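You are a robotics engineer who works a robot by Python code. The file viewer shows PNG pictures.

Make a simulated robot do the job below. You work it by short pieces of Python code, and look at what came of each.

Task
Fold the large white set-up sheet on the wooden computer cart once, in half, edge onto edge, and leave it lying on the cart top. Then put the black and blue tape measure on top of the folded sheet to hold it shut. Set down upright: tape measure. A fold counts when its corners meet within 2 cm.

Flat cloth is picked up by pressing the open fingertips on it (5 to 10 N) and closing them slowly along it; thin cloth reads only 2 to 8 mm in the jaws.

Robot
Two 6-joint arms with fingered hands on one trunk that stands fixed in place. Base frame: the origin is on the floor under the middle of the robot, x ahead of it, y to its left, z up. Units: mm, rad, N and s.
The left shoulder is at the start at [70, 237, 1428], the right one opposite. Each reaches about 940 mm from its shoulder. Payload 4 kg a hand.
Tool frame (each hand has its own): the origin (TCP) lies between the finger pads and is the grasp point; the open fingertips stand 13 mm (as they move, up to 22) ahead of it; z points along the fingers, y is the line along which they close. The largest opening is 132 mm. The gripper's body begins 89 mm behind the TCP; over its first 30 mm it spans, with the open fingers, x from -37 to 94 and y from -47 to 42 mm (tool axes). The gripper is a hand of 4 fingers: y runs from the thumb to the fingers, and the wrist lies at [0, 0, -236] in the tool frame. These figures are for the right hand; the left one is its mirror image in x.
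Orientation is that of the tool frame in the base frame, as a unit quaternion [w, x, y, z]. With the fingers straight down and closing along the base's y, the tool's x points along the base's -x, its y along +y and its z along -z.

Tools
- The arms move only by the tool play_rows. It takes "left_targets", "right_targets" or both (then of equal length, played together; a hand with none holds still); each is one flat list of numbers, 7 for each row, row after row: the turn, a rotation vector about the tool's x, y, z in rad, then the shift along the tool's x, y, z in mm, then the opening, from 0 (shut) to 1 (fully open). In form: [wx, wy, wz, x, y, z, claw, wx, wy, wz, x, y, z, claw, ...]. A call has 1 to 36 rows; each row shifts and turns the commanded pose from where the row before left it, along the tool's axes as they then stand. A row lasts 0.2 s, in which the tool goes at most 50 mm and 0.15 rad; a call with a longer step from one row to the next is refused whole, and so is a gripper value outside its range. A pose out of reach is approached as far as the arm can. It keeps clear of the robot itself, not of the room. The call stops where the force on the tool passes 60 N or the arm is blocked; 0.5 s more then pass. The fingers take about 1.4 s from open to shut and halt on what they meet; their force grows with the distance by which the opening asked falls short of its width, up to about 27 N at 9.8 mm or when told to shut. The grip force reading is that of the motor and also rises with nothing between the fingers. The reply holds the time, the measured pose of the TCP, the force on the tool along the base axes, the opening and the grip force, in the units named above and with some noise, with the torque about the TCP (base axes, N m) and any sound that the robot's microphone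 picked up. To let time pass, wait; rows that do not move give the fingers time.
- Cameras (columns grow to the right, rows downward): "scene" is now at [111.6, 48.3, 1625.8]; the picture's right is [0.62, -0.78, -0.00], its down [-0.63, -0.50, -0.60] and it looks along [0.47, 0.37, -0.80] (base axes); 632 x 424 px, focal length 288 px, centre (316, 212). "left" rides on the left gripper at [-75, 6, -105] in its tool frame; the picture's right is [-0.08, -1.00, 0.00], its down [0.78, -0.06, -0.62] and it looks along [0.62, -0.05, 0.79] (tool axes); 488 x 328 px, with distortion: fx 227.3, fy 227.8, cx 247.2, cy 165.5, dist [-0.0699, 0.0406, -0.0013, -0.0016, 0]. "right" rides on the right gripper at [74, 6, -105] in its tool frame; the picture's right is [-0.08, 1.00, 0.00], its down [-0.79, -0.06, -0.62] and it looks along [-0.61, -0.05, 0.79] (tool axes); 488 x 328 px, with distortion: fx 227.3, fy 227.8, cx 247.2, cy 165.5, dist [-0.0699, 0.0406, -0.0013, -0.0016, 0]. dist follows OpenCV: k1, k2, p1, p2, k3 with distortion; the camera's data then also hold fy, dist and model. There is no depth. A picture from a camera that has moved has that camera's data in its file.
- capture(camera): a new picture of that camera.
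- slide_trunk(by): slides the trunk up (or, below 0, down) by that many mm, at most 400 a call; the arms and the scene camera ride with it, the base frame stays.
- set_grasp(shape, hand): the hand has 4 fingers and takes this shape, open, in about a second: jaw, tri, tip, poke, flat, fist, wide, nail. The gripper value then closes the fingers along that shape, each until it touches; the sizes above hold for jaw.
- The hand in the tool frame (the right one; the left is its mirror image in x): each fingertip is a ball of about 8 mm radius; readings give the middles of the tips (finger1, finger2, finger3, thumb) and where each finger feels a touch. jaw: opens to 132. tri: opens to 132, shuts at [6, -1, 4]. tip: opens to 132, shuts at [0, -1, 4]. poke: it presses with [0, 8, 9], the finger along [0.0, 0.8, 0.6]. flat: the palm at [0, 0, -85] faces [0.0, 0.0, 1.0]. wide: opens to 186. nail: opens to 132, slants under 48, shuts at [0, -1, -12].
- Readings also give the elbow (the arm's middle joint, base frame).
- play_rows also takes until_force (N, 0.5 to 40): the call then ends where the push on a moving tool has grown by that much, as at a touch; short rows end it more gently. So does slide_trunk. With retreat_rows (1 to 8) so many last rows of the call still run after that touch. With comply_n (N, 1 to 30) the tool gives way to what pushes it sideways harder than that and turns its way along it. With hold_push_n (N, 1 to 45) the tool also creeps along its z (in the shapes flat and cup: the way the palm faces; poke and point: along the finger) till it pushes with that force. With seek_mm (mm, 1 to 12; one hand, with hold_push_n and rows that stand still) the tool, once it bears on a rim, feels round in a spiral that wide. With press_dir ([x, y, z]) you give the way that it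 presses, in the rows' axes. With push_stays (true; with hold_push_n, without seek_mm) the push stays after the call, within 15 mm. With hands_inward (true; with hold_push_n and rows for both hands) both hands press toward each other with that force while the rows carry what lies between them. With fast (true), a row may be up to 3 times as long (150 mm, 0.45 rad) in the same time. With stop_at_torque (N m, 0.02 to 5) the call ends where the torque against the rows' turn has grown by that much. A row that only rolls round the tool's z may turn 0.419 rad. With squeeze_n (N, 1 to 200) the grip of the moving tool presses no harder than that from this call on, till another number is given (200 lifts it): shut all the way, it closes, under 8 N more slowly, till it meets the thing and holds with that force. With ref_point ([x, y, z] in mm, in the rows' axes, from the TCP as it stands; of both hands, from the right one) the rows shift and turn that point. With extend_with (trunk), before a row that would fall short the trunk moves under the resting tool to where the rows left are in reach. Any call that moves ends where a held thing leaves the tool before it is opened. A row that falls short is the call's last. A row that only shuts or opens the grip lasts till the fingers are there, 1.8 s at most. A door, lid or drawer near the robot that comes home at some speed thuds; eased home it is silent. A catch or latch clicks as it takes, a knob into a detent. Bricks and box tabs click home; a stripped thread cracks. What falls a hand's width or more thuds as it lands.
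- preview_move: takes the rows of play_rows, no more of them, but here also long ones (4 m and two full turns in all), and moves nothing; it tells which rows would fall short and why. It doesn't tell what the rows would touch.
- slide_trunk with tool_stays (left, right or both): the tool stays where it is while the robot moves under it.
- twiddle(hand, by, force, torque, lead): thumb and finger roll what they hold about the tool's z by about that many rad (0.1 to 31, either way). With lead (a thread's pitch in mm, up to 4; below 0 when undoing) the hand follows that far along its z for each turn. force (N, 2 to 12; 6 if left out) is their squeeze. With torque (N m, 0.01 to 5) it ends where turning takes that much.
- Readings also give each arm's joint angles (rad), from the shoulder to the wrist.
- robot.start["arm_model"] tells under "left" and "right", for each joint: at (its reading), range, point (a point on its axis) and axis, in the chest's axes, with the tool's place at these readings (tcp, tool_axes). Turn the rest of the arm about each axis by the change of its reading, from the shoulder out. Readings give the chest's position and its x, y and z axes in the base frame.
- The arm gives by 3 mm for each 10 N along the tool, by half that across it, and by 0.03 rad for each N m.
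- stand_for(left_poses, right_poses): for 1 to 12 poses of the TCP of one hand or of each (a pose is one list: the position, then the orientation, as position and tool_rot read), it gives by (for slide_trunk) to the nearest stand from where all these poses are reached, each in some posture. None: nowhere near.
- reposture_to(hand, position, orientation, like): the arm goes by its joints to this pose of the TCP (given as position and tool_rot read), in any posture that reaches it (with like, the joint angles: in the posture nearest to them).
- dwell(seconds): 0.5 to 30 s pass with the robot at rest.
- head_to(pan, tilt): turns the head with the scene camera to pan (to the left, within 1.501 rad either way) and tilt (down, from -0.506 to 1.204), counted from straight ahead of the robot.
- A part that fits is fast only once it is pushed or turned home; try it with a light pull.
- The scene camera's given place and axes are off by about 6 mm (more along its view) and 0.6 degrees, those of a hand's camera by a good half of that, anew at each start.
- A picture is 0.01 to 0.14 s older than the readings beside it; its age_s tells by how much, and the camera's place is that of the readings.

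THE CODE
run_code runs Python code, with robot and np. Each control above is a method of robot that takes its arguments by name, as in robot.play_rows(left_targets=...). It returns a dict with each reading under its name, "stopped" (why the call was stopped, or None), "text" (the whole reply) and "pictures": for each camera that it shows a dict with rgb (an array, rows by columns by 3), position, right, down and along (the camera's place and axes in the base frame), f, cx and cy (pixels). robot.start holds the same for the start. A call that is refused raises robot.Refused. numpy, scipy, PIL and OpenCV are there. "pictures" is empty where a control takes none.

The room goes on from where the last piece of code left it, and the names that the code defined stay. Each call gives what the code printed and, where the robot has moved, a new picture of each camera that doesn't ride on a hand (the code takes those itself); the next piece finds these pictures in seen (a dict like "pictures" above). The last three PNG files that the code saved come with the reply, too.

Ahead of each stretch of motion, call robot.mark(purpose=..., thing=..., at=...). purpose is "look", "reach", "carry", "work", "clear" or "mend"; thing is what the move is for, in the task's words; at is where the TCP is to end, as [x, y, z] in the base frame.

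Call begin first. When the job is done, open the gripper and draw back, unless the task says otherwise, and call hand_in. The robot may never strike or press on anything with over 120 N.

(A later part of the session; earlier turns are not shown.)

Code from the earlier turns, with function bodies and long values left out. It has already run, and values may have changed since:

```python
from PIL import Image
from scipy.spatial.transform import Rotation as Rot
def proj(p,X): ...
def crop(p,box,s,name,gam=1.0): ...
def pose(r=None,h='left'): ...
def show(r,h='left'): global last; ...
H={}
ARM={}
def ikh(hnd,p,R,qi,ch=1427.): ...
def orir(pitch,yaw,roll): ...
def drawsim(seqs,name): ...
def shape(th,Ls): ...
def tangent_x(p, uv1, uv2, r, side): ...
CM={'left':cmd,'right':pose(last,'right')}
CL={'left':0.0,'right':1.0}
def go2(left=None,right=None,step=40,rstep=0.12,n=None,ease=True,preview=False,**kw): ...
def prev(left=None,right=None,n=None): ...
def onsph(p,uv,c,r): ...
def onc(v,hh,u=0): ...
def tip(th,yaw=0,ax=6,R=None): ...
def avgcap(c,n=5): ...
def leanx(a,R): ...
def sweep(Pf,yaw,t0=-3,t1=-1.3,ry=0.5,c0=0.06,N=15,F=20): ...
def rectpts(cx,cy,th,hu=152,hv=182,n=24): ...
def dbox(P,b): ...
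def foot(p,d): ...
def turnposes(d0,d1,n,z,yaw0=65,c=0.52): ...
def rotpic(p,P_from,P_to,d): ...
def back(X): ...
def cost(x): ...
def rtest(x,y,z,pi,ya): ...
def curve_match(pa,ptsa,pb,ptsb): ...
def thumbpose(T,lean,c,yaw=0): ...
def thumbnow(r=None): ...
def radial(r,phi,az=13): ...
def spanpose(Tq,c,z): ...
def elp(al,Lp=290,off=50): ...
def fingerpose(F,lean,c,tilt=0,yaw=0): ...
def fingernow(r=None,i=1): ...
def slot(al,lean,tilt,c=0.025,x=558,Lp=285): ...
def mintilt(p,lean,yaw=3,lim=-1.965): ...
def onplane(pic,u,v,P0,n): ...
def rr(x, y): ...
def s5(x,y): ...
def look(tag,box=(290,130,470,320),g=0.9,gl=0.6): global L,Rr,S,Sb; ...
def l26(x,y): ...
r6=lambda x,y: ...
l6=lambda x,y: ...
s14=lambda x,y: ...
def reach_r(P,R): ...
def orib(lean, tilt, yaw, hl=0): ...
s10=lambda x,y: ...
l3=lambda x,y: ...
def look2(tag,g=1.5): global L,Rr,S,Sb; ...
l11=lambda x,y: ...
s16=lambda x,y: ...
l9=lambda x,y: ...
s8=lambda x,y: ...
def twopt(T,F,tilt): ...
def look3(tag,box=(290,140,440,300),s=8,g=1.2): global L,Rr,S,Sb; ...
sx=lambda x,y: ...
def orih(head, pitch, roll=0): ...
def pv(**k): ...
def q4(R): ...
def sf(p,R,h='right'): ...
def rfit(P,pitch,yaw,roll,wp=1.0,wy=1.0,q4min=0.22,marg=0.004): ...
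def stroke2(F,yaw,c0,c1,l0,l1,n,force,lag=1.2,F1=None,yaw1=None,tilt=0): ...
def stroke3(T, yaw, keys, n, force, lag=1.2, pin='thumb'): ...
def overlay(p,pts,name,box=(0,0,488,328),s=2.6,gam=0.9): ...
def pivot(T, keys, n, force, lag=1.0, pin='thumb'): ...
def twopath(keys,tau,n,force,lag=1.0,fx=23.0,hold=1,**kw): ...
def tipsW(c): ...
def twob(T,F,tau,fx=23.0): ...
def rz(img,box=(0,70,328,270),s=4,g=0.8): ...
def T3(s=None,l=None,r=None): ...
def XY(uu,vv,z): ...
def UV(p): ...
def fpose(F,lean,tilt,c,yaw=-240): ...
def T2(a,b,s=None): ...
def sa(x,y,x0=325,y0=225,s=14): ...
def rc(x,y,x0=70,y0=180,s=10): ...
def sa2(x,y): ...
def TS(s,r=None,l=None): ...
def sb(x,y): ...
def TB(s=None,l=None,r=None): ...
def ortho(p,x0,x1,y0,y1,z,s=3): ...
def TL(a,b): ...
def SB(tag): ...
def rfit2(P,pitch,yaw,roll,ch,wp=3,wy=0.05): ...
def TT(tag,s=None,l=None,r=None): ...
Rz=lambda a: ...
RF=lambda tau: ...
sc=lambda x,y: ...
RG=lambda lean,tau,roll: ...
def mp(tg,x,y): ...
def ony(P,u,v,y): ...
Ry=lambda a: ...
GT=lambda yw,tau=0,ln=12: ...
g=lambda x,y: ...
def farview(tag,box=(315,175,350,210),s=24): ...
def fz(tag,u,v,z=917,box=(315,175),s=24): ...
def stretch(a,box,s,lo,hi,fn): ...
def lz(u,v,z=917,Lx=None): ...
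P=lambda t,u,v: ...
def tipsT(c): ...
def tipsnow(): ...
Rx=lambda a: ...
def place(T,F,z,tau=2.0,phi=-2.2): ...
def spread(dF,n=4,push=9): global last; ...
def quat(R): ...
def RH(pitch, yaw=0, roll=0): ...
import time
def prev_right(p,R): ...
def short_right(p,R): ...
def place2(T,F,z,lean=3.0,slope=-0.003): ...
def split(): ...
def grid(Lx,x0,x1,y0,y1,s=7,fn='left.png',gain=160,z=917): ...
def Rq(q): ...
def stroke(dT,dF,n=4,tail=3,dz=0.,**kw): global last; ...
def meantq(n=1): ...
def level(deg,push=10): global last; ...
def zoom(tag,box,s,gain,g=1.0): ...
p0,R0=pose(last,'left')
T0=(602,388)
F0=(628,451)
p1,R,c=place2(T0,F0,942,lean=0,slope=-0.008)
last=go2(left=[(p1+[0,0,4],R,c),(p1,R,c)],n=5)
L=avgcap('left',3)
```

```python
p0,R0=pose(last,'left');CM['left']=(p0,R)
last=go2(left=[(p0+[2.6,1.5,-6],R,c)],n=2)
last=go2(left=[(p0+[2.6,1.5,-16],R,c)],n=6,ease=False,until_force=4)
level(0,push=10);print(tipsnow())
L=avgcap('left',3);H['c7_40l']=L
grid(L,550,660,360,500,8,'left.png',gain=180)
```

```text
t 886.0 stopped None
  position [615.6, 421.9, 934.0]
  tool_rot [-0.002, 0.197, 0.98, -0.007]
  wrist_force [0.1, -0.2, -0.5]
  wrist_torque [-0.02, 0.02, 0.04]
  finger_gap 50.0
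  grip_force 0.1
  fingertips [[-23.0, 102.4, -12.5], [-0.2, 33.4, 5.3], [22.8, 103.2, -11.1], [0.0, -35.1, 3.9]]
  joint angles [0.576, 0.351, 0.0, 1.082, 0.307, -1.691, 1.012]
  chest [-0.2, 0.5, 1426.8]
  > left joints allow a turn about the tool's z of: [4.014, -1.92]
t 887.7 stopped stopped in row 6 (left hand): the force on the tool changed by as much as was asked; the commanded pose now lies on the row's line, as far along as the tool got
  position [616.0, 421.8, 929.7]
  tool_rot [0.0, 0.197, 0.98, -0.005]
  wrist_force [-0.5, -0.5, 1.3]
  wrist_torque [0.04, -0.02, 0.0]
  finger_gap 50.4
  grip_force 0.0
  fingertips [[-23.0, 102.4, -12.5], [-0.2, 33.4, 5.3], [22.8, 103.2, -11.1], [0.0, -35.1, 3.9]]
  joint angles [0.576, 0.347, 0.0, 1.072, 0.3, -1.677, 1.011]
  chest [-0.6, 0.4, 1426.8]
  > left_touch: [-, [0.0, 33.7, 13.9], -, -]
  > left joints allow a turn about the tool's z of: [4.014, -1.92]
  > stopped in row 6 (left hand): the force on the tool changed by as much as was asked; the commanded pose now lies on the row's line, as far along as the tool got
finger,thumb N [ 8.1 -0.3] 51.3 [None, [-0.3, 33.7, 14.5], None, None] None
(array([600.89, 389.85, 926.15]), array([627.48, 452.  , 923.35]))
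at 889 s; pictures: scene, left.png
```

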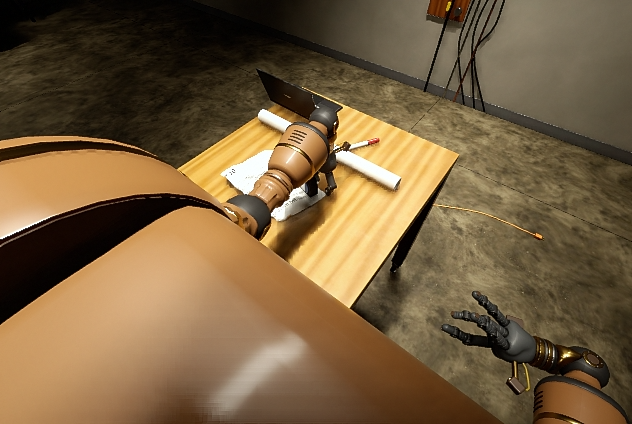

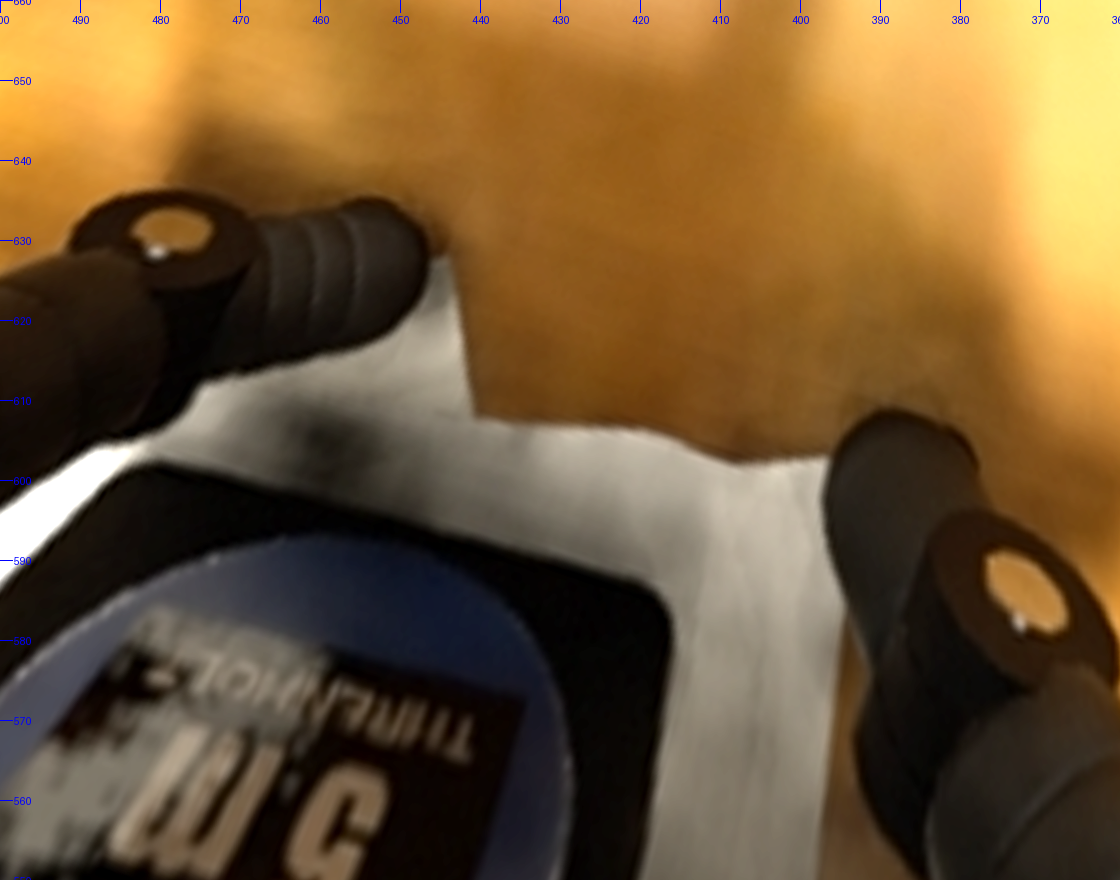

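```python
robot.mark(purpose='work',thing='set-up sheet (draw the two corners together)',at=[616,421,930])
level(-0.45,push=10)
stroke((3.9,9.2),(-1.5,-10),n=1,tail=5,hold_push_n=10,push_stays=True)
print(meantq())
L=avgcap('left',1);L=avgcap('left',3);H['c7_41l']=L
grid(L,550,660,360,500,8,'left.png',gain=180)
```

```text
finger,thumb N [6.5 4.8] 50.6 [None, [0.8, 34.1, 14.6], None, [-1.0, -39.3, 13.8]] None
t 892.3 stopped stopped in row 6 (left hand): the held thing left the tool; the commanded pose is now the measured one
  position [616.0, 420.1, 927.5]
  tool_rot [-0.002, 0.218, 0.976, -0.003]
  wrist_force [0.6, 1.8, 7.4]
  wrist_torque [-0.08, 0.05, 0.02]
  finger_gap 29.2
  grip_force 0.0
  fingertips [[-22.9, 99.2, -9.4], [-0.4, 21.0, 4.0], [23.7, 98.4, -7.9], [-0.3, -21.9, 3.0]]
  joint angles [0.583, 0.342, 0.0, 1.058, 0.29, -1.67, 0.963]
  chest [-0.8, -1.2, 1428.0]
  > left_touch: [-, [-1.0, 20.0, 12.5], -, [-1.4, -23.5, 14.6]]
  > left joints allow a turn about the tool's z of: [3.84, -1.92]
  > stopped in row 6 (left hand): the held thing left the tool; the commanded pose is now the measured one
['left_mean force: [-0.58, -0.86, 8.82]']
(array([606.94, 400.14, 924.65]), array([625.28, 438.91, 923.36]))
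torque tool [ 0.09  0.01 -0.02] force tool [ 0.2  1.8 -7.4]
(np.float64(1.3891572167057284), np.float64(6.022747438068285))
at 892 s; pictures: scene, left.png
```

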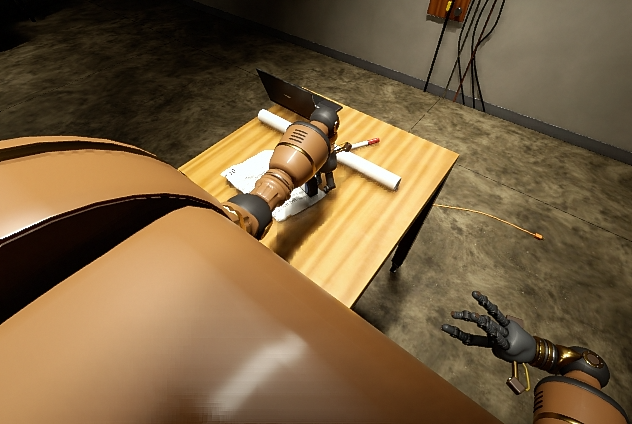

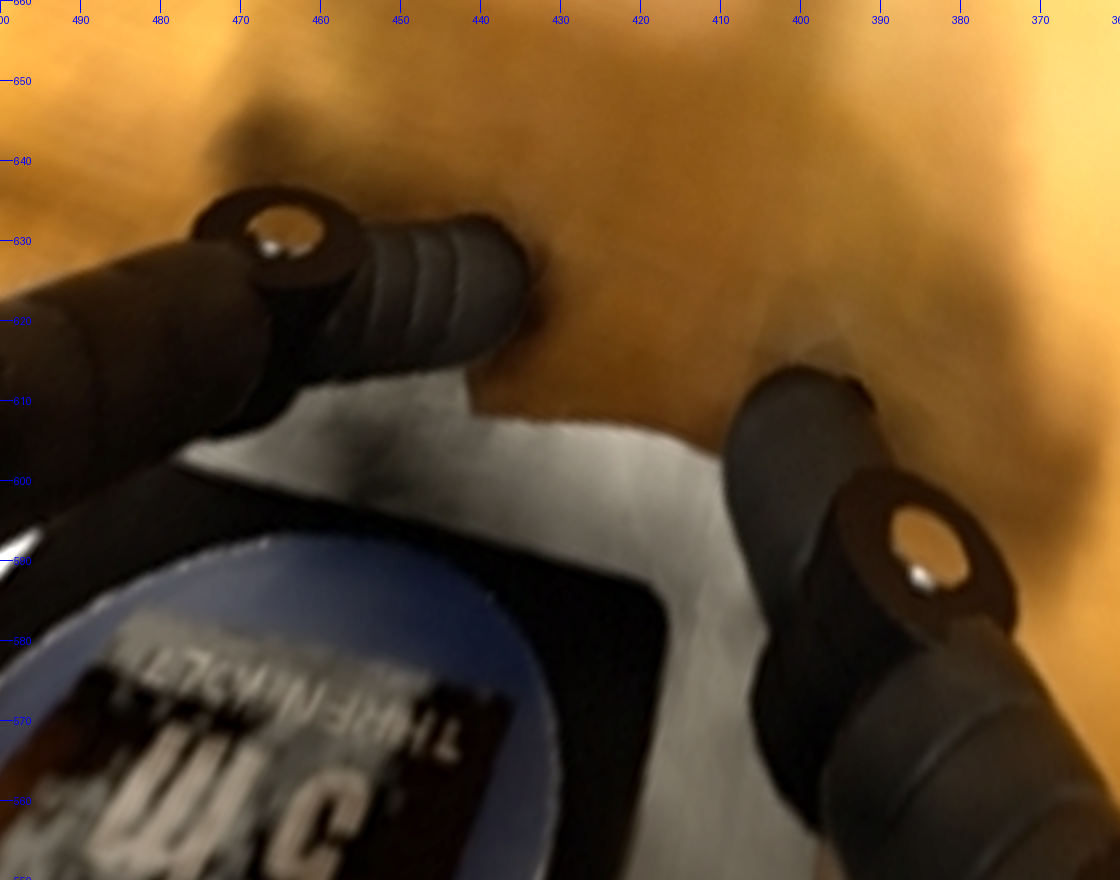

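```python
robot.mark(purpose='reach',thing='set-up sheet (thumb on the top layer, finger on the lower strip)',at=[606,437,930])
p0,R0=pose(last,'left');CM['left']=(p0,R0);c=CL['left']
last=go2(left=[(p0+[0,0,18],R0,c)],n=3)
CM['left']=(pose(last,'left')[0],R0)
T0=(584,402.5);F0=(626.5,471)
p1,R,c=place2(T0,F0,937,lean=2.0,slope=-0.003)
last=go2(left=[(p1+[0,-3,5],R,c),(p1,R,c)],n=5)
print(tipsnow())
L=avgcap('left',3);H['c7_42l']=L
grid(L,550,660,370,510,8,'left.png',gain=180)
```

```text
t 893.4 stopped None
  position [617.6, 419.6, 943.4]
  tool_rot [-0.003, 0.218, 0.976, -0.004]
  wrist_force [-0.2, 0.6, 1.1]
  wrist_torque [0.01, 0.03, 0.0]
  finger_gap 32.5
  grip_force 0.1
  fingertips [[-23.3, 97.7, -7.9], [0.6, 24.6, 5.4], [23.0, 101.5, -11.9], [0.3, -27.2, 3.9]]
  joint angles [0.583, 0.349, 0.0, 1.1, 0.297, -1.714, 0.972]
  chest [-0.6, -1.1, 1425.6]
  > left joints allow a turn about the tool's z of: [3.84, -1.92]
t 894.8 stopped None
  position [605.8, 437.1, 941.2]
  tool_rot [-0.017, 0.276, 0.961, 0.002]
  wrist_force [-0.4, -0.3, 0.3]
  wrist_torque [0.0, -0.01, 0.02]
  finger_gap 62.7
  grip_force 0.0
  fingertips [[-22.6, 97.6, -7.4], [0.1, 38.7, 4.6], [23.0, 101.5, -11.9], [0.0, -41.5, 3.8]]
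  joint angles [0.567, 0.374, 0.0, 1.103, 0.297, -1.728, 0.843]
  chest [-0.4, 0.4, 1427.0]
  > left joints allow a turn about the tool's z of: [3.84, -2.094]
(array([583.66, 401.97, 937.63]), array([626.1 , 470.02, 936.39]))
at 895 s; pictures: scene, left.png
```

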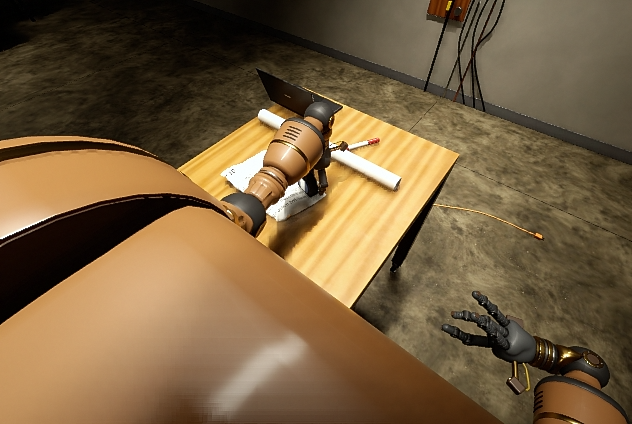

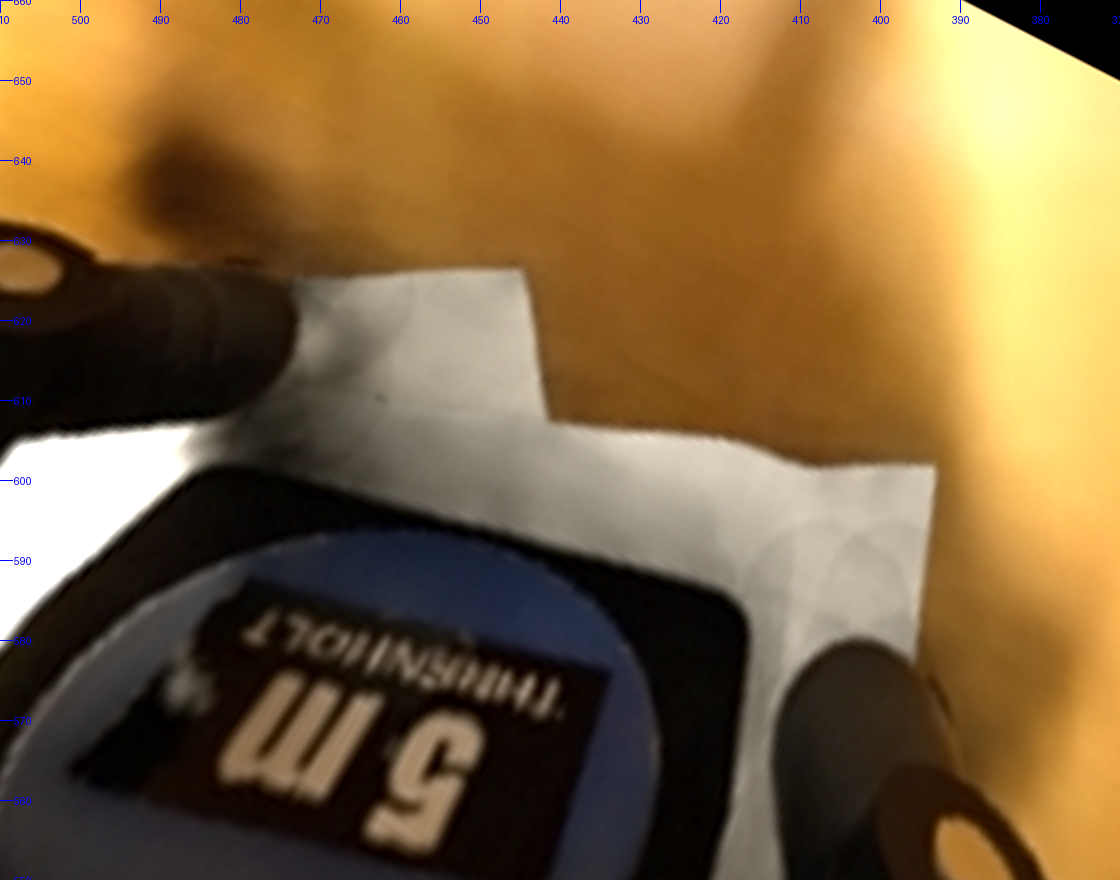

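```python
p0=pose(last,'left')[0];CM['left']=(p0,R)
last=go2(left=[(p0+[-1.5,1.2,-8],R,c)],n=2)
last=go2(left=[(p0+[-1.5,1.2,-14],R,c)],n=10,ease=False,until_force=1.5)
level(0,push=5);print(tipsnow())
print([l for l in last['text'].split('\n') if 'left_mean' in l]);split()
```

```text
t 895.7 stopped None
  position [603.9, 438.5, 931.7]
  tool_rot [-0.017, 0.276, 0.961, 0.002]
  wrist_force [0.0, 0.1, 0.3]
  wrist_torque [0.0, -0.01, -0.02]
  finger_gap 62.4
  grip_force 0.0
  fingertips [[-22.9, 100.9, -10.8], [0.1, 38.7, 4.6], [23.0, 101.5, -11.9], [0.0, -41.5, 3.8]]
  joint angles [0.562, 0.374, 0.0, 1.089, 0.297, -1.707, 0.84]
  chest [-0.5, 0.1, 1427.0]
  > left joints allow a turn about the tool's z of: [3.84, -2.094]
t 897.8 stopped stopped in row 8 (left hand): the force on the tool changed by as much as was asked; the commanded pose now lies on the row's line, as far along as the tool got
  position [603.4, 438.3, 929.2]
  tool_rot [-0.017, 0.275, 0.961, 0.004]
  wrist_force [-0.3, -0.4, 1.4]
  wrist_torque [0.06, 0.0, -0.02]
  finger_gap 63.3
  grip_force 0.1
  fingertips [[-22.9, 100.9, -10.8], [0.1, 38.7, 4.6], [23.0, 101.5, -11.9], [0.0, -41.5, 3.8]]
  joint angles [0.562, 0.37, 0.0, 1.082, 0.291, -1.7, 0.84]
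  chest [-0.8, 0.1, 1427.0]
  > left_touch: [-, [-5.3, 40.2, 13.9], -, -]
  > left joints allow a turn about the tool's z of: [3.84, -2.094]
  > stopped in row 8 (left hand): the force on the tool changed by as much as was asked; the commanded pose now lies on the row's line, as far along as the tool got
finger,thumb N [4.  0.1] 63.3 [None, [-4.9, 41.3, 13.7], None, None] None
(array([581.14, 403.15, 925.17]), array([624.9 , 472.51, 923.52]))
['left_mean force: [-0.4, -0.35, 3.69]']
torque tool [-0.15 -0.04 -0.06] force tool [ 1.2 -0.9 -4.2]
at 899 s; pictures: scene
```

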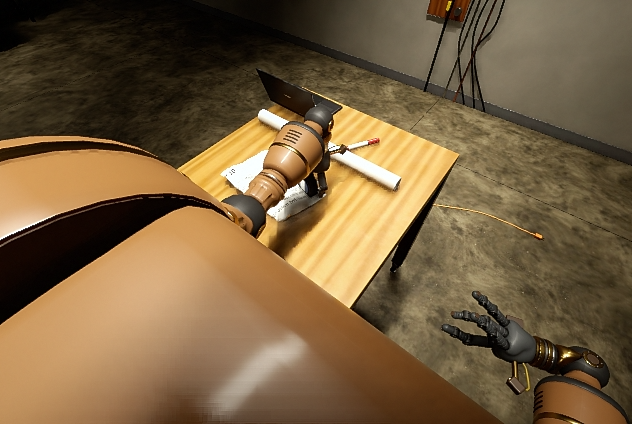

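```python
robot.mark(purpose='work',thing='set-up sheet (draw the lower layer toward the top corner)',at=[603,431,929])
stroke((-0.7,-7),(-0.7,-7),n=4,tail=2,hold_push_n=5,push_stays=True)
L=avgcap('left',1);L=avgcap('left',3);H['c7_43l']=L
grid(L,550,660,370,510,8,'left.png',gain=180)
```

```text
t 900.8 stopped None
  position [602.3, 432.2, 928.8]
  tool_rot [-0.016, 0.275, 0.961, 0.005]
  wrist_force [1.5, -0.1, 3.7]
  wrist_torque [0.07, -0.05, -0.01]
  finger_gap 54.0
  grip_force 2.6
  fingertips [[-22.7, 91.1, -4.4], [-0.6, 35.6, 4.8], [23.3, 94.0, -5.3], [-0.1, -35.4, 3.4]]
  joint angles [0.555, 0.36, 0.0, 1.098, 0.283, -1.702, 0.848]
  chest [-0.0, 0.0, 1427.4]
  > left_touch: [-, [-5.6, 36.6, 14.1], -, -]
  > left joints allow a turn about the tool's z of: [3.84, -2.094]
['left_mean force: [-0.04, 1.41, 4.95]']
(array([583.56, 402.17, 925.37]), array([621.51, 462.18, 924.01]))
torque tool [-0.09 -0.01  0.01] force tool [-1.2  0.7 -3.7]
at 901 s; pictures: scene, left.png
```

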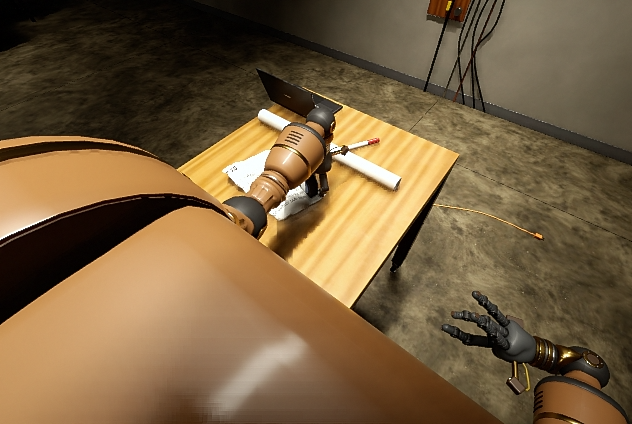

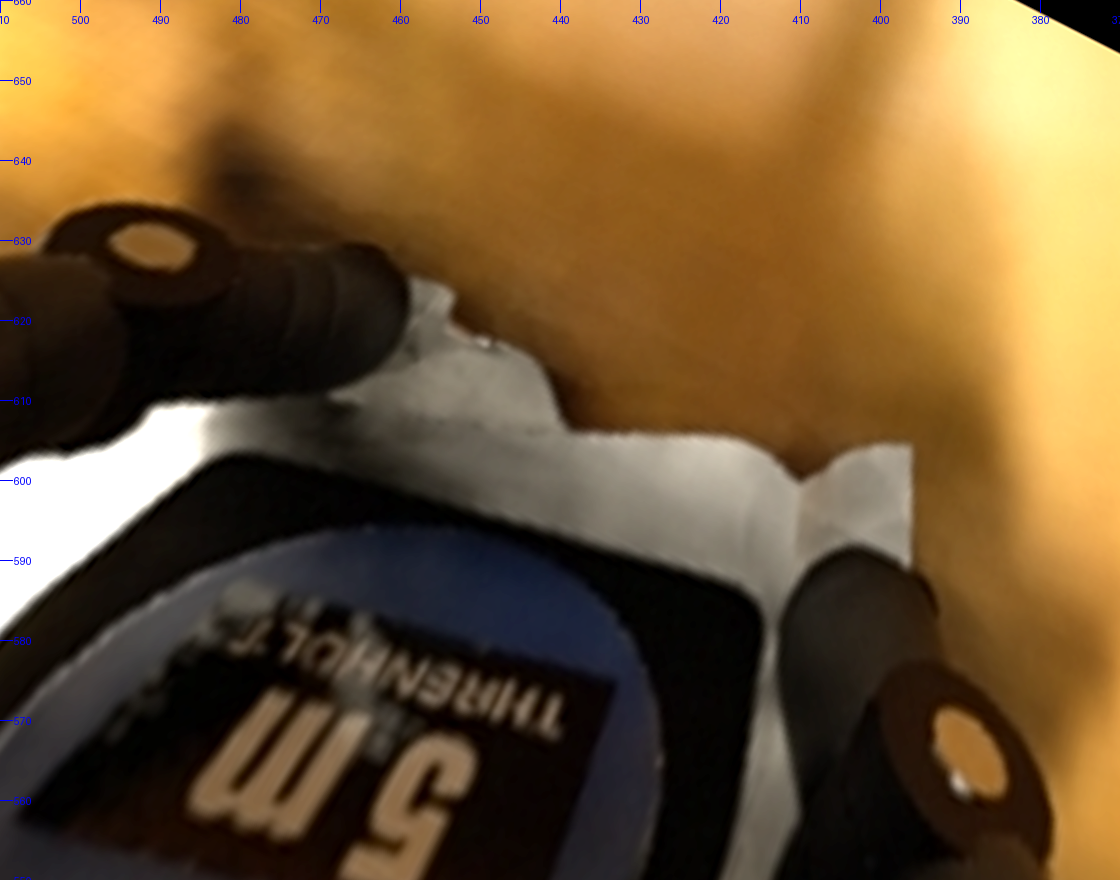

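```python
r=robot.dwell(seconds=0.5);last=r;show(r,'left');print(repr(CL['left']),repr(c))
L=avgcap('left',2);grid(L,550,660,370,510,8,'scene.png',gain=180)
robot.mark(purpose='clear',thing='set-up sheet',at=[604,430,1000])
p0,R0=pose(last,'left');CM['left']=(p0,R0);c=CL['left']
last=go2(left=[(p0+[1,-1,15],R0,c),(p0+[4,-3,72],R0,c)],n=6)
L=avgcap('left',3);H['c7_44l']=L
grid(L,550,660,370,510,8,'left.png',gain=200)
```

```text
t 901.3 stopped None
  position [602.2, 431.9, 928.9]
  tool_rot [-0.016, 0.275, 0.961, 0.004]
  wrist_force [0.0, 0.6, 4.2]
  wrist_torque [0.09, -0.03, 0.0]
  finger_gap 54.0
  grip_force 0.8
  fingertips [[-23.0, 95.0, -5.7], [-0.6, 35.6, 4.8], [23.5, 96.0, -6.4], [0.0, -34.1, 2.9]]
  joint angles [0.555, 0.36, 0.0, 1.098, 0.284, -1.702, 0.848]
  chest [-0.1, -0.1, 1427.4]
  > left_touch: [-, [-5.1, 35.9, 14.2], -, -]
np.float64(0.4811611692510652) np.float64(0.4811611692510652)
t 902.9 stopped None
  position [608.1, 429.6, 998.4]
  tool_rot [-0.018, 0.276, 0.961, 0.001]
  wrist_force [0.1, -0.6, 0.2]
  wrist_torque [0.0, -0.01, 0.0]
  finger_gap 62.5
  grip_force 0.0
  fingertips [[-23.2, 102.3, -12.3], [-0.1, 38.6, 6.6], [23.5, 96.0, -6.4], [0.2, -41.5, 3.4]]
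  joint angles [0.595, 0.387, 0.0, 1.229, 0.312, -1.878, 0.876]
  chest [0.2, 1.3, 1427.4]
  > left joints allow a turn about the tool's z of: [3.84, -2.094]
at 903 s; pictures: scene, scene.png, left.png
```

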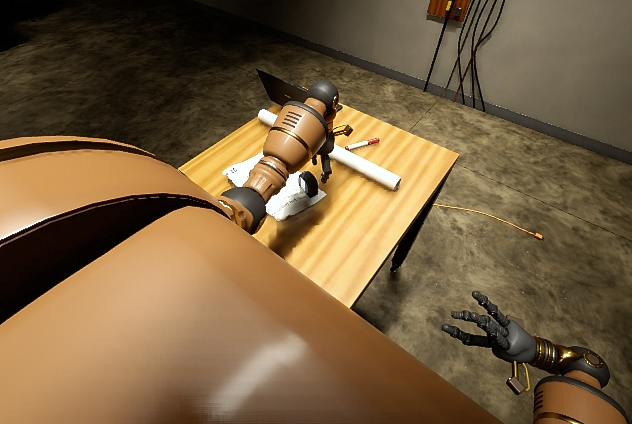

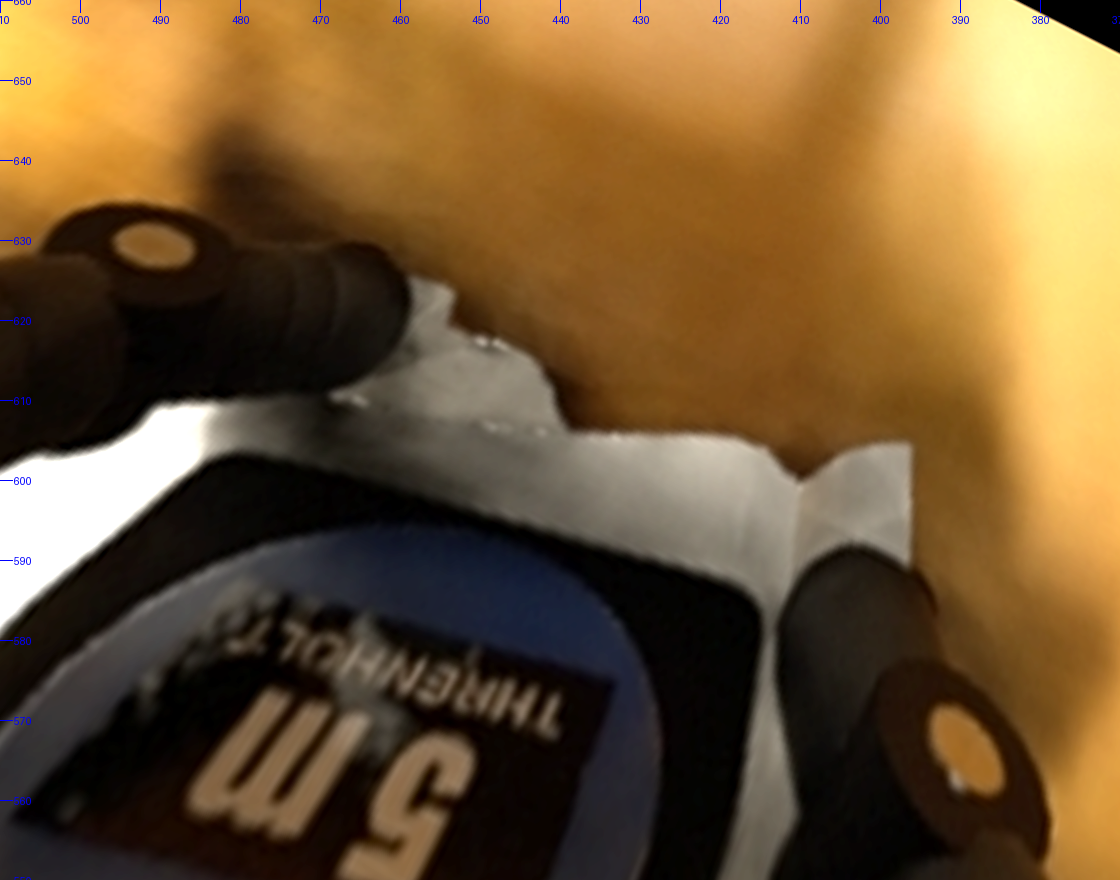

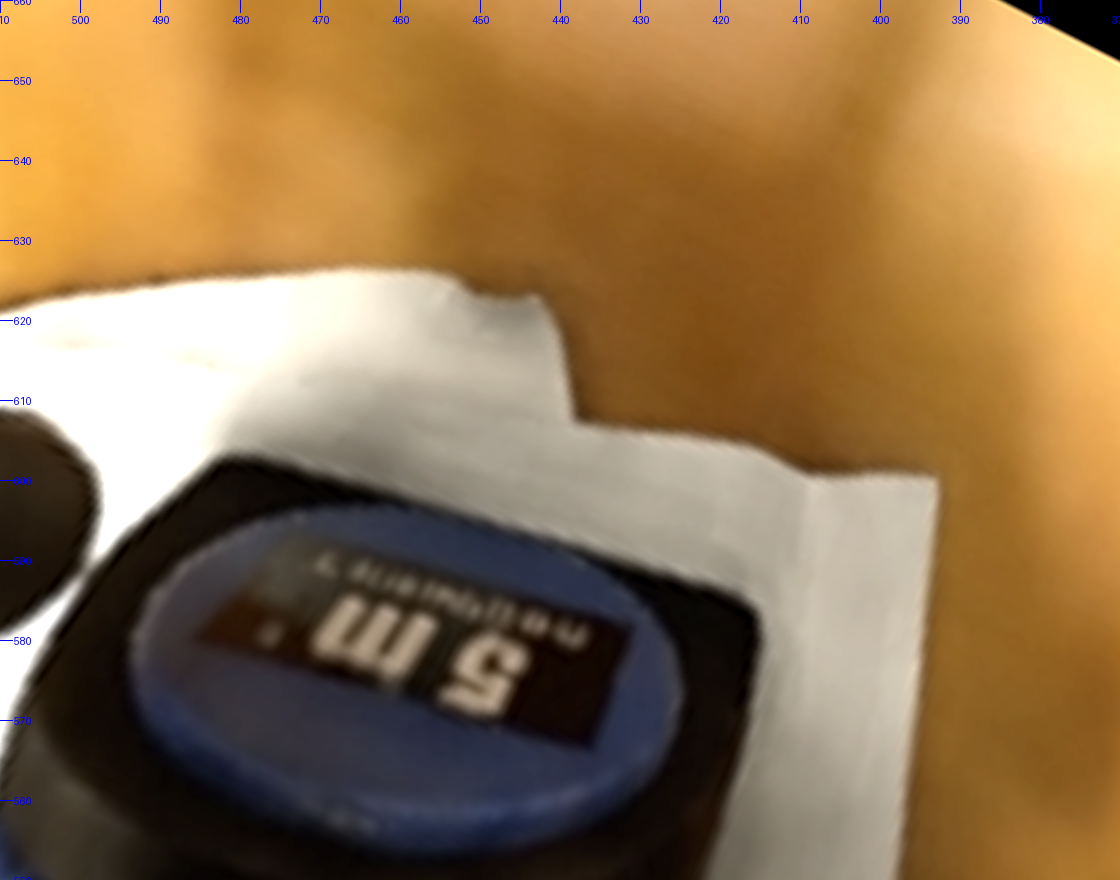

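```python
last=robot.dwell(seconds=0.5) if False else last
pr,Rr0=pose(last,'right')
qR=np.array(last['right_joint angles'])
print(ARM['right']['rng'])
sh=np.array([70,-237,1428.])
t0=time.time()
for yaw in (0,-15,-30):
  for pitch in (25,40):
    R=RH(pitch,yaw,90);out=[]
    for rad in (670,685,697):
        tcp=np.array([0,148,945.]);w=tcp-236*R[:,2]
        wx=70+np.sqrt(rad**2-(w[1]-sh[1])**2-(w[2]-sh[2])**2);tcp[0]=wx+236*R[0,2]
        out.append((rad,int(tcp[0]),short_right(tcp,R)))
    print(yaw,pitch,out,round(time.time()-t0))
```

```text
[[-1.15  2.97]
 [-0.4   2.57]
 [ 0.    0.  ]
 [ 0.03  2.51]
 [-2.86  2.86]
 [-2.01  2.01]
 [-3.    3.  ]]
0 25 [(670, 592, ("ot's body", 75.0, 0.471)), (685, 611, ("ot's body", 41.0, 0.244)), (697, 626, 'ok')] 1
0 40 [(670, 615, ("ot's body", 110.0, 0.681)), (685, 633, ("ot's body", 106.0, 0.628)), (697, 648, ("ot's body", 90.0, 0.524))] 2
-15 25 [(670, 534, ("ot's body", 81.0, 0.541)), (685, 553, ("ot's body", 62.0, 0.384)), (697, 568, 'ok')] 3
-15 40 [(670, 566, ("ot's body", 108.0, 0.698)), (685, 584, ("ot's body", 105.0, 0.663)), (697, 599, ("ot's body", 94.0, 0.576))] 5
-30 25 [(670, 475, ("ot's body", 94.0, 0.646)), (685, 494, ("ot's body", 90.0, 0.611)), (697, 509, ("ot's body", 78.0, 0.524))] 6
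-30 40 [(670, 515, ("ot's body", 109.0, 0.716)), (685, 533, ("ot's body", 109.0, 0.698)), (697, 548, ("ot's body", 107.0, 0.681))] 8
at 903 s; pictures: scene
```

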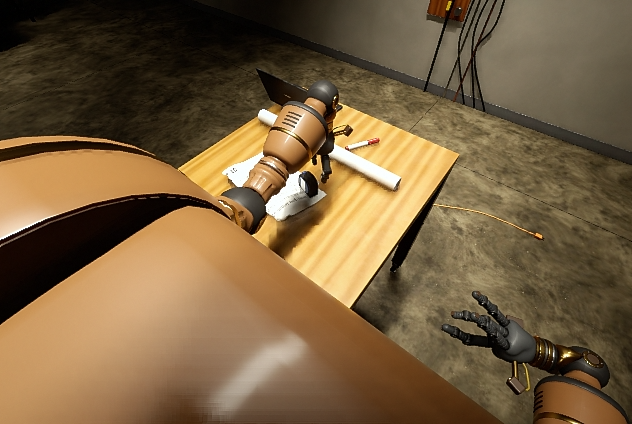

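```python
t0=time.time()
for d in (100,180):
  for yaw,pitch in ((0,10),(0,25),(-15,25)):
    R=RH(pitch,yaw,90);out=[]
    for rad in (640,660,675,690):
        tcp=np.array([0,146,940.+d]);w=tcp-236*R[:,2]
        wx=70+np.sqrt(rad**2-(w[1]-sh[1])**2-(w[2]-sh[2])**2);tcp[0]=wx+236*R[0,2]
        s=short_right(tcp,R);out.append((rad,int(tcp[0]),s if s=='ok' else s[:2]))
    print(d,yaw,pitch,out,round(time.time()-t0))
```

```text
100 0 10 [(640, 586, ("ot's body", 64.0)), (660, 610, ("ot's body", 26.0)), (675, 629, 'ok'), (690, 647, 'ok')] 1
100 0 25 [(640, 615, ("ot's body", 88.0)), (660, 639, ("ot's body", 57.0)), (675, 656, 'ok'), (690, 673, 'ok')] 2
100 -15 25 [(640, 558, ("ot's body", 93.0)), (660, 581, ("ot's body", 71.0)), (675, 598, 'ok'), (690, 616, 'ok')] 3
180 0 10 [(640, 631, ("ot's body", 35.0)), (660, 654, 'ok'), (675, 671, 'ok'), (690, 688, 'ok')] 4
180 0 25 [(640, 651, ("ot's body", 74.0)), (660, 673, 'ok'), (675, 689, 'ok'), (690, 705, 'ok')] 5
180 -15 25 [(640, 593, ("ot's body", 89.0)), (660, 615, 'ok'), (675, 632, 'ok'), (690, 648, 'ok')] 7
at 903 s; pictures: scene
```

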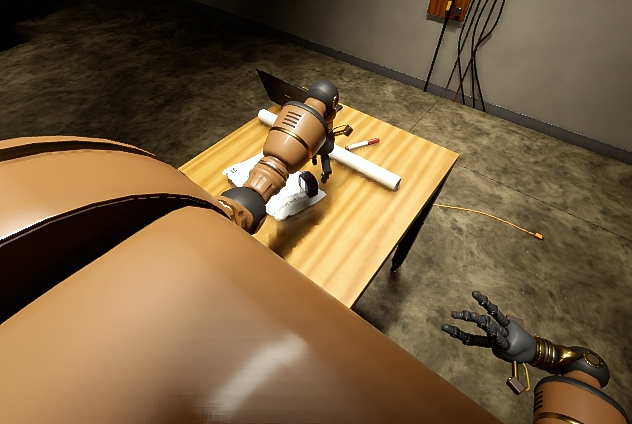

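```python
TH=np.array([0,-76,4.])
def rpose(F,p,yaw,roll=180):
    R=RH(p,yaw,roll);return np.array(F,float)-R@TH,R
def prev_path(hand,poses,claw):
    pp,RR=pose(last,hand);rows=[]
    for p,R in poses:
        rows+=list(Rot.from_matrix(RR.T@R).as_rotvec())+list(RR.T@(p-pp))+[claw];pp,RR=p,R
    return robot.preview_move(**{hand+'_targets':[float(v) for v in rows]})['text'].split('\n')[0]
t0=time.time()
Rmid=RH(15,0,90)
for p_ in (25,32,40):
  for Fy in (185,):
    for rad in (675,685,695):
        tcp,R=rpose((0,Fy,924),p_,0);w=tcp-236*R[:,2]
        wx=70+np.sqrt(rad**2-(w[1]-sh[1])**2-(w[2]-sh[2])**2);tcp[0]=wx+236*R[0,2]
        q,e=ikh('right',tcp,R,np.r_[qR[:6],1.3])
        mid=tcp+[15,-120,0]
        print(p_,Fy,rad,int(tcp[0]),w.round(),q.round(2),round(e,1),prev_path('right',[(np.array([520,-60,950.]),Rmid),(mid,R),(tcp,R)],1.0)[:110])
print(time.time()-t0)
```

```text
25 185 675 521 [  0. -65. 957.] [ 0.39 -0.28  0.    0.75  0.96 -1.21  1.27] 0.0 right hand would fall short: row 3 (row 3: the arm would meet the robot's body; short by 64.0 mm and 0.0 rad; 
25 185 685 536 [  0. -65. 957.] [ 0.46 -0.27  0.    0.63  0.99 -1.19  1.24] 0.0 right hand would fall short: row 3 (row 3: the arm would meet the robot's body; short by 46.0 mm and 0.0 rad; 
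25 185 695 550 [  0. -65. 957.] [ 0.55 -0.26  0.    0.48  1.04 -1.15  1.18] 0.0 right hand would fall short: row 3 (row 3: the arm would meet the robot's body; short by 21.0 mm and 0.0 rad; 
32 185 675 548 [  0. -59. 987.] [ 0.45 -0.29  0.    0.75  0.81 -1.21  1.38] 0.0 right hand would fall short: row 3 (row 3: the arm would meet the robot's body; short by 58.0 mm and 0.0 rad; 
32 185 685 562 [  0. -59. 987.] [ 0.52 -0.28  0.    0.63  0.85 -1.17  1.35] 0.0 right hand would fall short: row 3 (row 3: the arm would meet the robot's body; short by 38.0 mm and 0.0 rad; 
32 185 695 576 [  0. -59. 987.] [ 0.61 -0.27  0.    0.48  0.89 -1.13  1.3 ] 0.0 right hand would fall short: row 3 (row 3: the arm would meet the robot's body; short by 15.0 mm and 0.0 rad; 
40 185 675 573 [   0.  -48. 1020.] [ 0.51 -0.3   0.    0.75  0.64 -1.22  1.49] 0.0 right hand would fall short: row 3 (row 3: the arm would meet the robot's body; short by 58.0 mm and 0.0 rad; 
40 185 685 586 [   0.  -48. 1020.] [ 0.58 -0.29  0.    0.63  0.68 -1.18  1.47] 0.0 right hand would fall short: row 3 (row 3: the arm would meet the robot's body; short by 38.0 mm and 0.0 rad; 
40 185 695 599 [   0.  -48. 1020.] [ 0.67 -0.28  0.    0.48  0.72 -1.12  1.43] 0.0 right hand would fall short: row 3 (row 3: the arm would meet the robot's body; short by 14.0 mm and 0.0 rad; 
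4.904547452926636
at 903 s; pictures: scene
```

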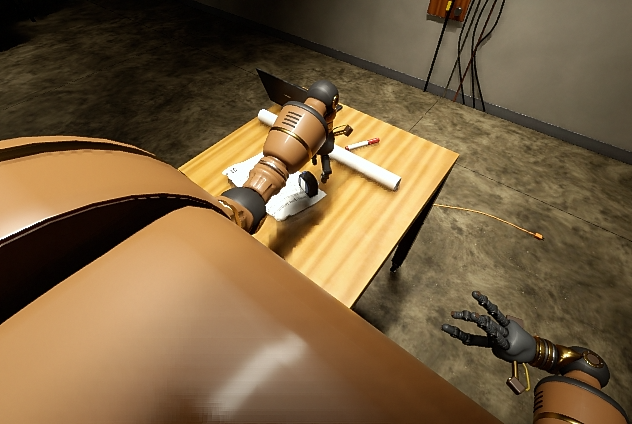

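```python
qL=np.array(last['left_joint angles'])
def sheetframe(deg):
    a=np.radians(deg);return np.array([np.sin(a),np.cos(a),0]),np.array([-np.cos(a),np.sin(a),0])
for ch in (1427,1387):
  for pre in (15,25):
    out=[]
    for deg,B,ee,tilt in ((16,(601,393),58,0),(28,(559,126),42,0),(28,(559,126),28,16),(28,(559,126),68,16),(28,(559,126),82,0)):
        e_,n_=sheetframe(deg);p=np.r_[B,958]+ee*e_+22*n_
        q,er=ikh('left',p,GT(-90-deg,0,-(pre-tilt)),np.array([0.5,0.3,0,1.3,0.3,-1.7,-0.4]),ch)
        out.append(f"{er:.0f}[{q[0]:.2f},{q[1]:.2f},{q[3]:.2f},{q[5]:.2f}]")
    print(ch,pre,out)
print(GT(-118,0,-20).round(2))
for ch in (1427,1387):
  for Fx in (580,590,600):
    tcp,R=rpose((Fx,165,924),35,-8);q,er=ikh('right',tcp,R,np.r_[qR[:6],1.3],ch)
    print(ch,Fx,round(er,1),q.round(2),'margin',round(q[1]+0.06+0.3*q[0],3))
```

```text
1427 15 ['0[0.66,0.49,0.91,-1.77]', '0[0.45,-0.02,1.42,-1.98]', '0[0.35,-0.20,1.56,-1.91]', '0[0.40,-0.11,1.51,-1.90]', '0[0.50,0.06,1.33,-1.95]']
1427 25 ['0[0.80,0.50,0.62,-1.76]', '0[0.49,0.05,1.30,-1.98]', '0[0.40,-0.10,1.50,-1.97]', '0[0.45,-0.02,1.43,-1.95]', '0[0.56,0.12,1.19,-1.95]']
1387 15 ['0[0.66,0.51,1.02,-1.86]', '17[0.44,-0.01,1.51,-2.01]', '0[0.38,-0.22,1.63,-2.01]', '0[0.43,-0.11,1.58,-2.00]', '10[0.51,0.07,1.42,-2.01]']
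1387 25 ['0[0.77,0.53,0.77,-1.87]', '16[0.49,0.07,1.40,-2.01]', '15[0.40,-0.11,1.59,-2.01]', '10[0.46,-0.01,1.51,-2.01]', '10[0.56,0.13,1.29,-2.01]']
[[ 0.44  0.88 -0.16]
 [ 0.83 -0.47 -0.3 ]
 [-0.34  0.   -0.94]]
1427 580 5.8 [ 0.81 -0.24  0.    0.18  0.89 -1.14  1.16] margin 0.068
1427 590 11.1 [ 0.82 -0.24  0.    0.18  0.89 -1.13  1.17] margin 0.07
1427 600 16.4 [ 0.83 -0.24  0.    0.18  0.89 -1.11  1.17] margin 0.073
1387 580 0.0 [ 0.65 -0.25  0.    0.59  0.79 -1.34  1.36] margin 0.005
1387 590 0.0 [ 0.73 -0.24  0.    0.46  0.82 -1.29  1.32] margin 0.035
1387 600 0.7 [ 0.88 -0.24  0.    0.18  0.89 -1.2   1.21] margin 0.088
at 903 s; pictures: none, as the robot has not moved
```

```python
robot.mark(purpose='reach',thing='black and blue tape measure',at=[577,452,955])
last=robot.set_grasp(shape='jaw',hand='left');CL['left']=1.0
CM['left']=(pose(last,'left')[0],CM['left'][1])
def RT(deg,tilt=0,pre=18): return GT(-90-deg,0,-(pre-tilt))@Rx(-6)
last=go2(left=[(np.array([595,440,1022.]),GT(-68,0,-6),0.7),(np.array([577,453,1018.]),RT(16),0.5)],rstep=0.13)
L=avgcap('left',4);H['c7_45l']=L
crop(L,(0,0,488,328),2.6,'left.png',0.9)
print(proj(L,[(577,452,950),(577,452,986),(584,415,917),(552,424,917)])*2.6)
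```

```text
t 906.9 stopped None
  position [575.6, 452.3, 1017.8]
  tool_rot [0.138, 0.783, 0.599, -0.095]
  wrist_force [-0.1, -1.1, -0.9]
  wrist_torque [0.01, -0.02, 0.01]
  finger_gap 68.6
  grip_force 1.5
  fingertips [[-23.1, 42.0, 5.1], [-0.1, 41.5, 4.6], [23.5, 41.6, 4.9], [-0.1, -43.4, 4.2]]
  joint angles [0.525, 0.616, 0.0, 1.216, 0.883, -1.84, -0.387]
  chest [-0.0, 1.5, 1427.4]
  > left joints allow a turn about the tool's z of: [2.618, -3.316]
[[657.08 345.84]
 [650.01 372.16]
 [625.56 231.16]
 [717.14 240.95]]
at 907 s; pictures: scene, left.png
```

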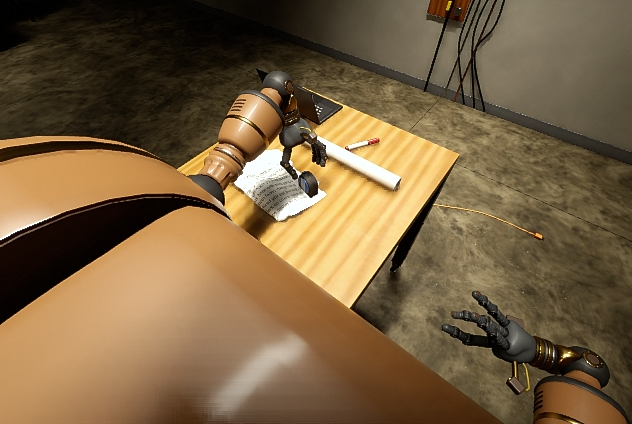

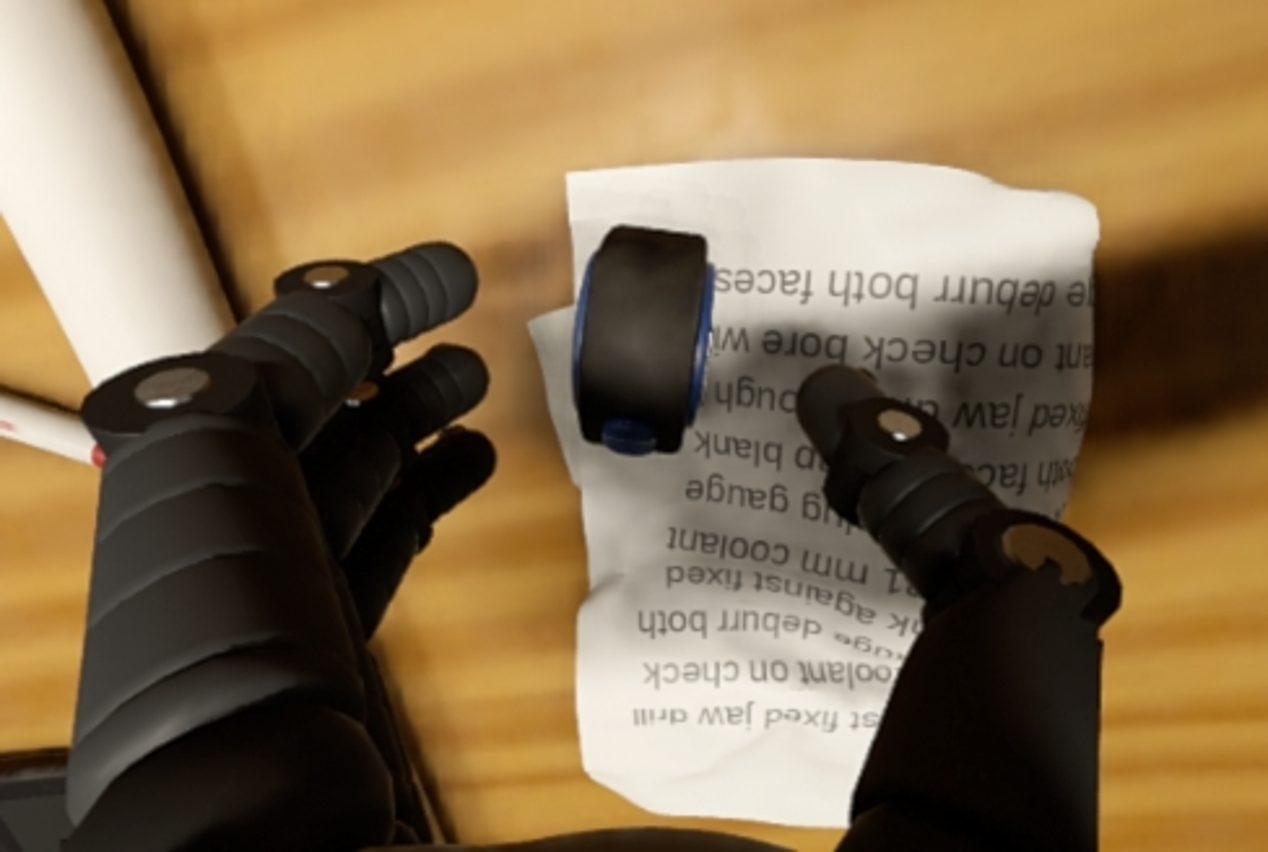

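```python
rl,rr_=lz(613,226,917),lz(706,235,917);m=(rl+rr_)/2;ctr=m[:2]+35*np.array([0.277,0.961]);print(rl,rr_,ctr)
Rg=RT(16)
last=go2(left=[(np.r_[ctr,995],Rg,0.48),(np.r_[ctr,956],Rg,0.40)],n=6)
last=robot.play_rows(left_targets=[0,0,0,0,0,0,0.0]*3,squeeze_n=27);CL['left']=0.0;show(last,'left')
pG,RG_=pose(last,'left')
L=avgcap('left',4);H['c7_46l']=L
crop(L,(0,0,488,328),2.6,'left.png',0.8)
```

```text
[588.53 411.92 917.  ] [556.02 420.77 917.  ] [581.97 449.98]
t 908.5 stopped None
  position [581.9, 448.8, 955.8]
  tool_rot [0.136, 0.784, 0.599, -0.097]
  wrist_force [0.0, 0.0, -0.3]
  wrist_torque [-0.01, -0.01, -0.01]
  finger_gap 51.7
  grip_force 0.1
  fingertips [[-23.1, 34.6, 6.1], [-0.4, 35.4, 6.0], [23.1, 35.5, 5.4], [-0.4, -34.9, 3.5]]
  joint angles [0.525, 0.553, 0.0, 1.063, 0.805, -1.717, -0.485]
  chest [0.2, 1.4, 1427.4]
  > left joints allow a turn about the tool's z of: [2.443, -3.491]
t 910.2 stopped None
  position [581.7, 449.0, 955.8]
  tool_rot [0.136, 0.784, 0.599, -0.097]
  wrist_force [-0.2, 0.3, -0.2]
  wrist_torque [-0.01, 0.0, 0.0]
  finger_gap 28.1
  grip_force 27.4
  fingertips [[-23.0, 17.5, 5.4], [0.1, 17.7, 4.8], [22.7, 18.6, 5.1], [-0.3, -25.6, 3.6]]
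  joint angles [0.524, 0.553, 0.0, 1.065, 0.805, -1.717, -0.483]
  chest [0.2, 1.5, 1427.4]
  > left_touch: [[-22.8, 12.4, 3.9], [0.4, 12.4, 5.1], [22.5, 12.1, 3.8], [-0.3, -19.7, 4.4]]
  > left joints allow a turn about the tool's z of: [2.443, -3.491]
at 910 s; pictures: scene, left.png
```

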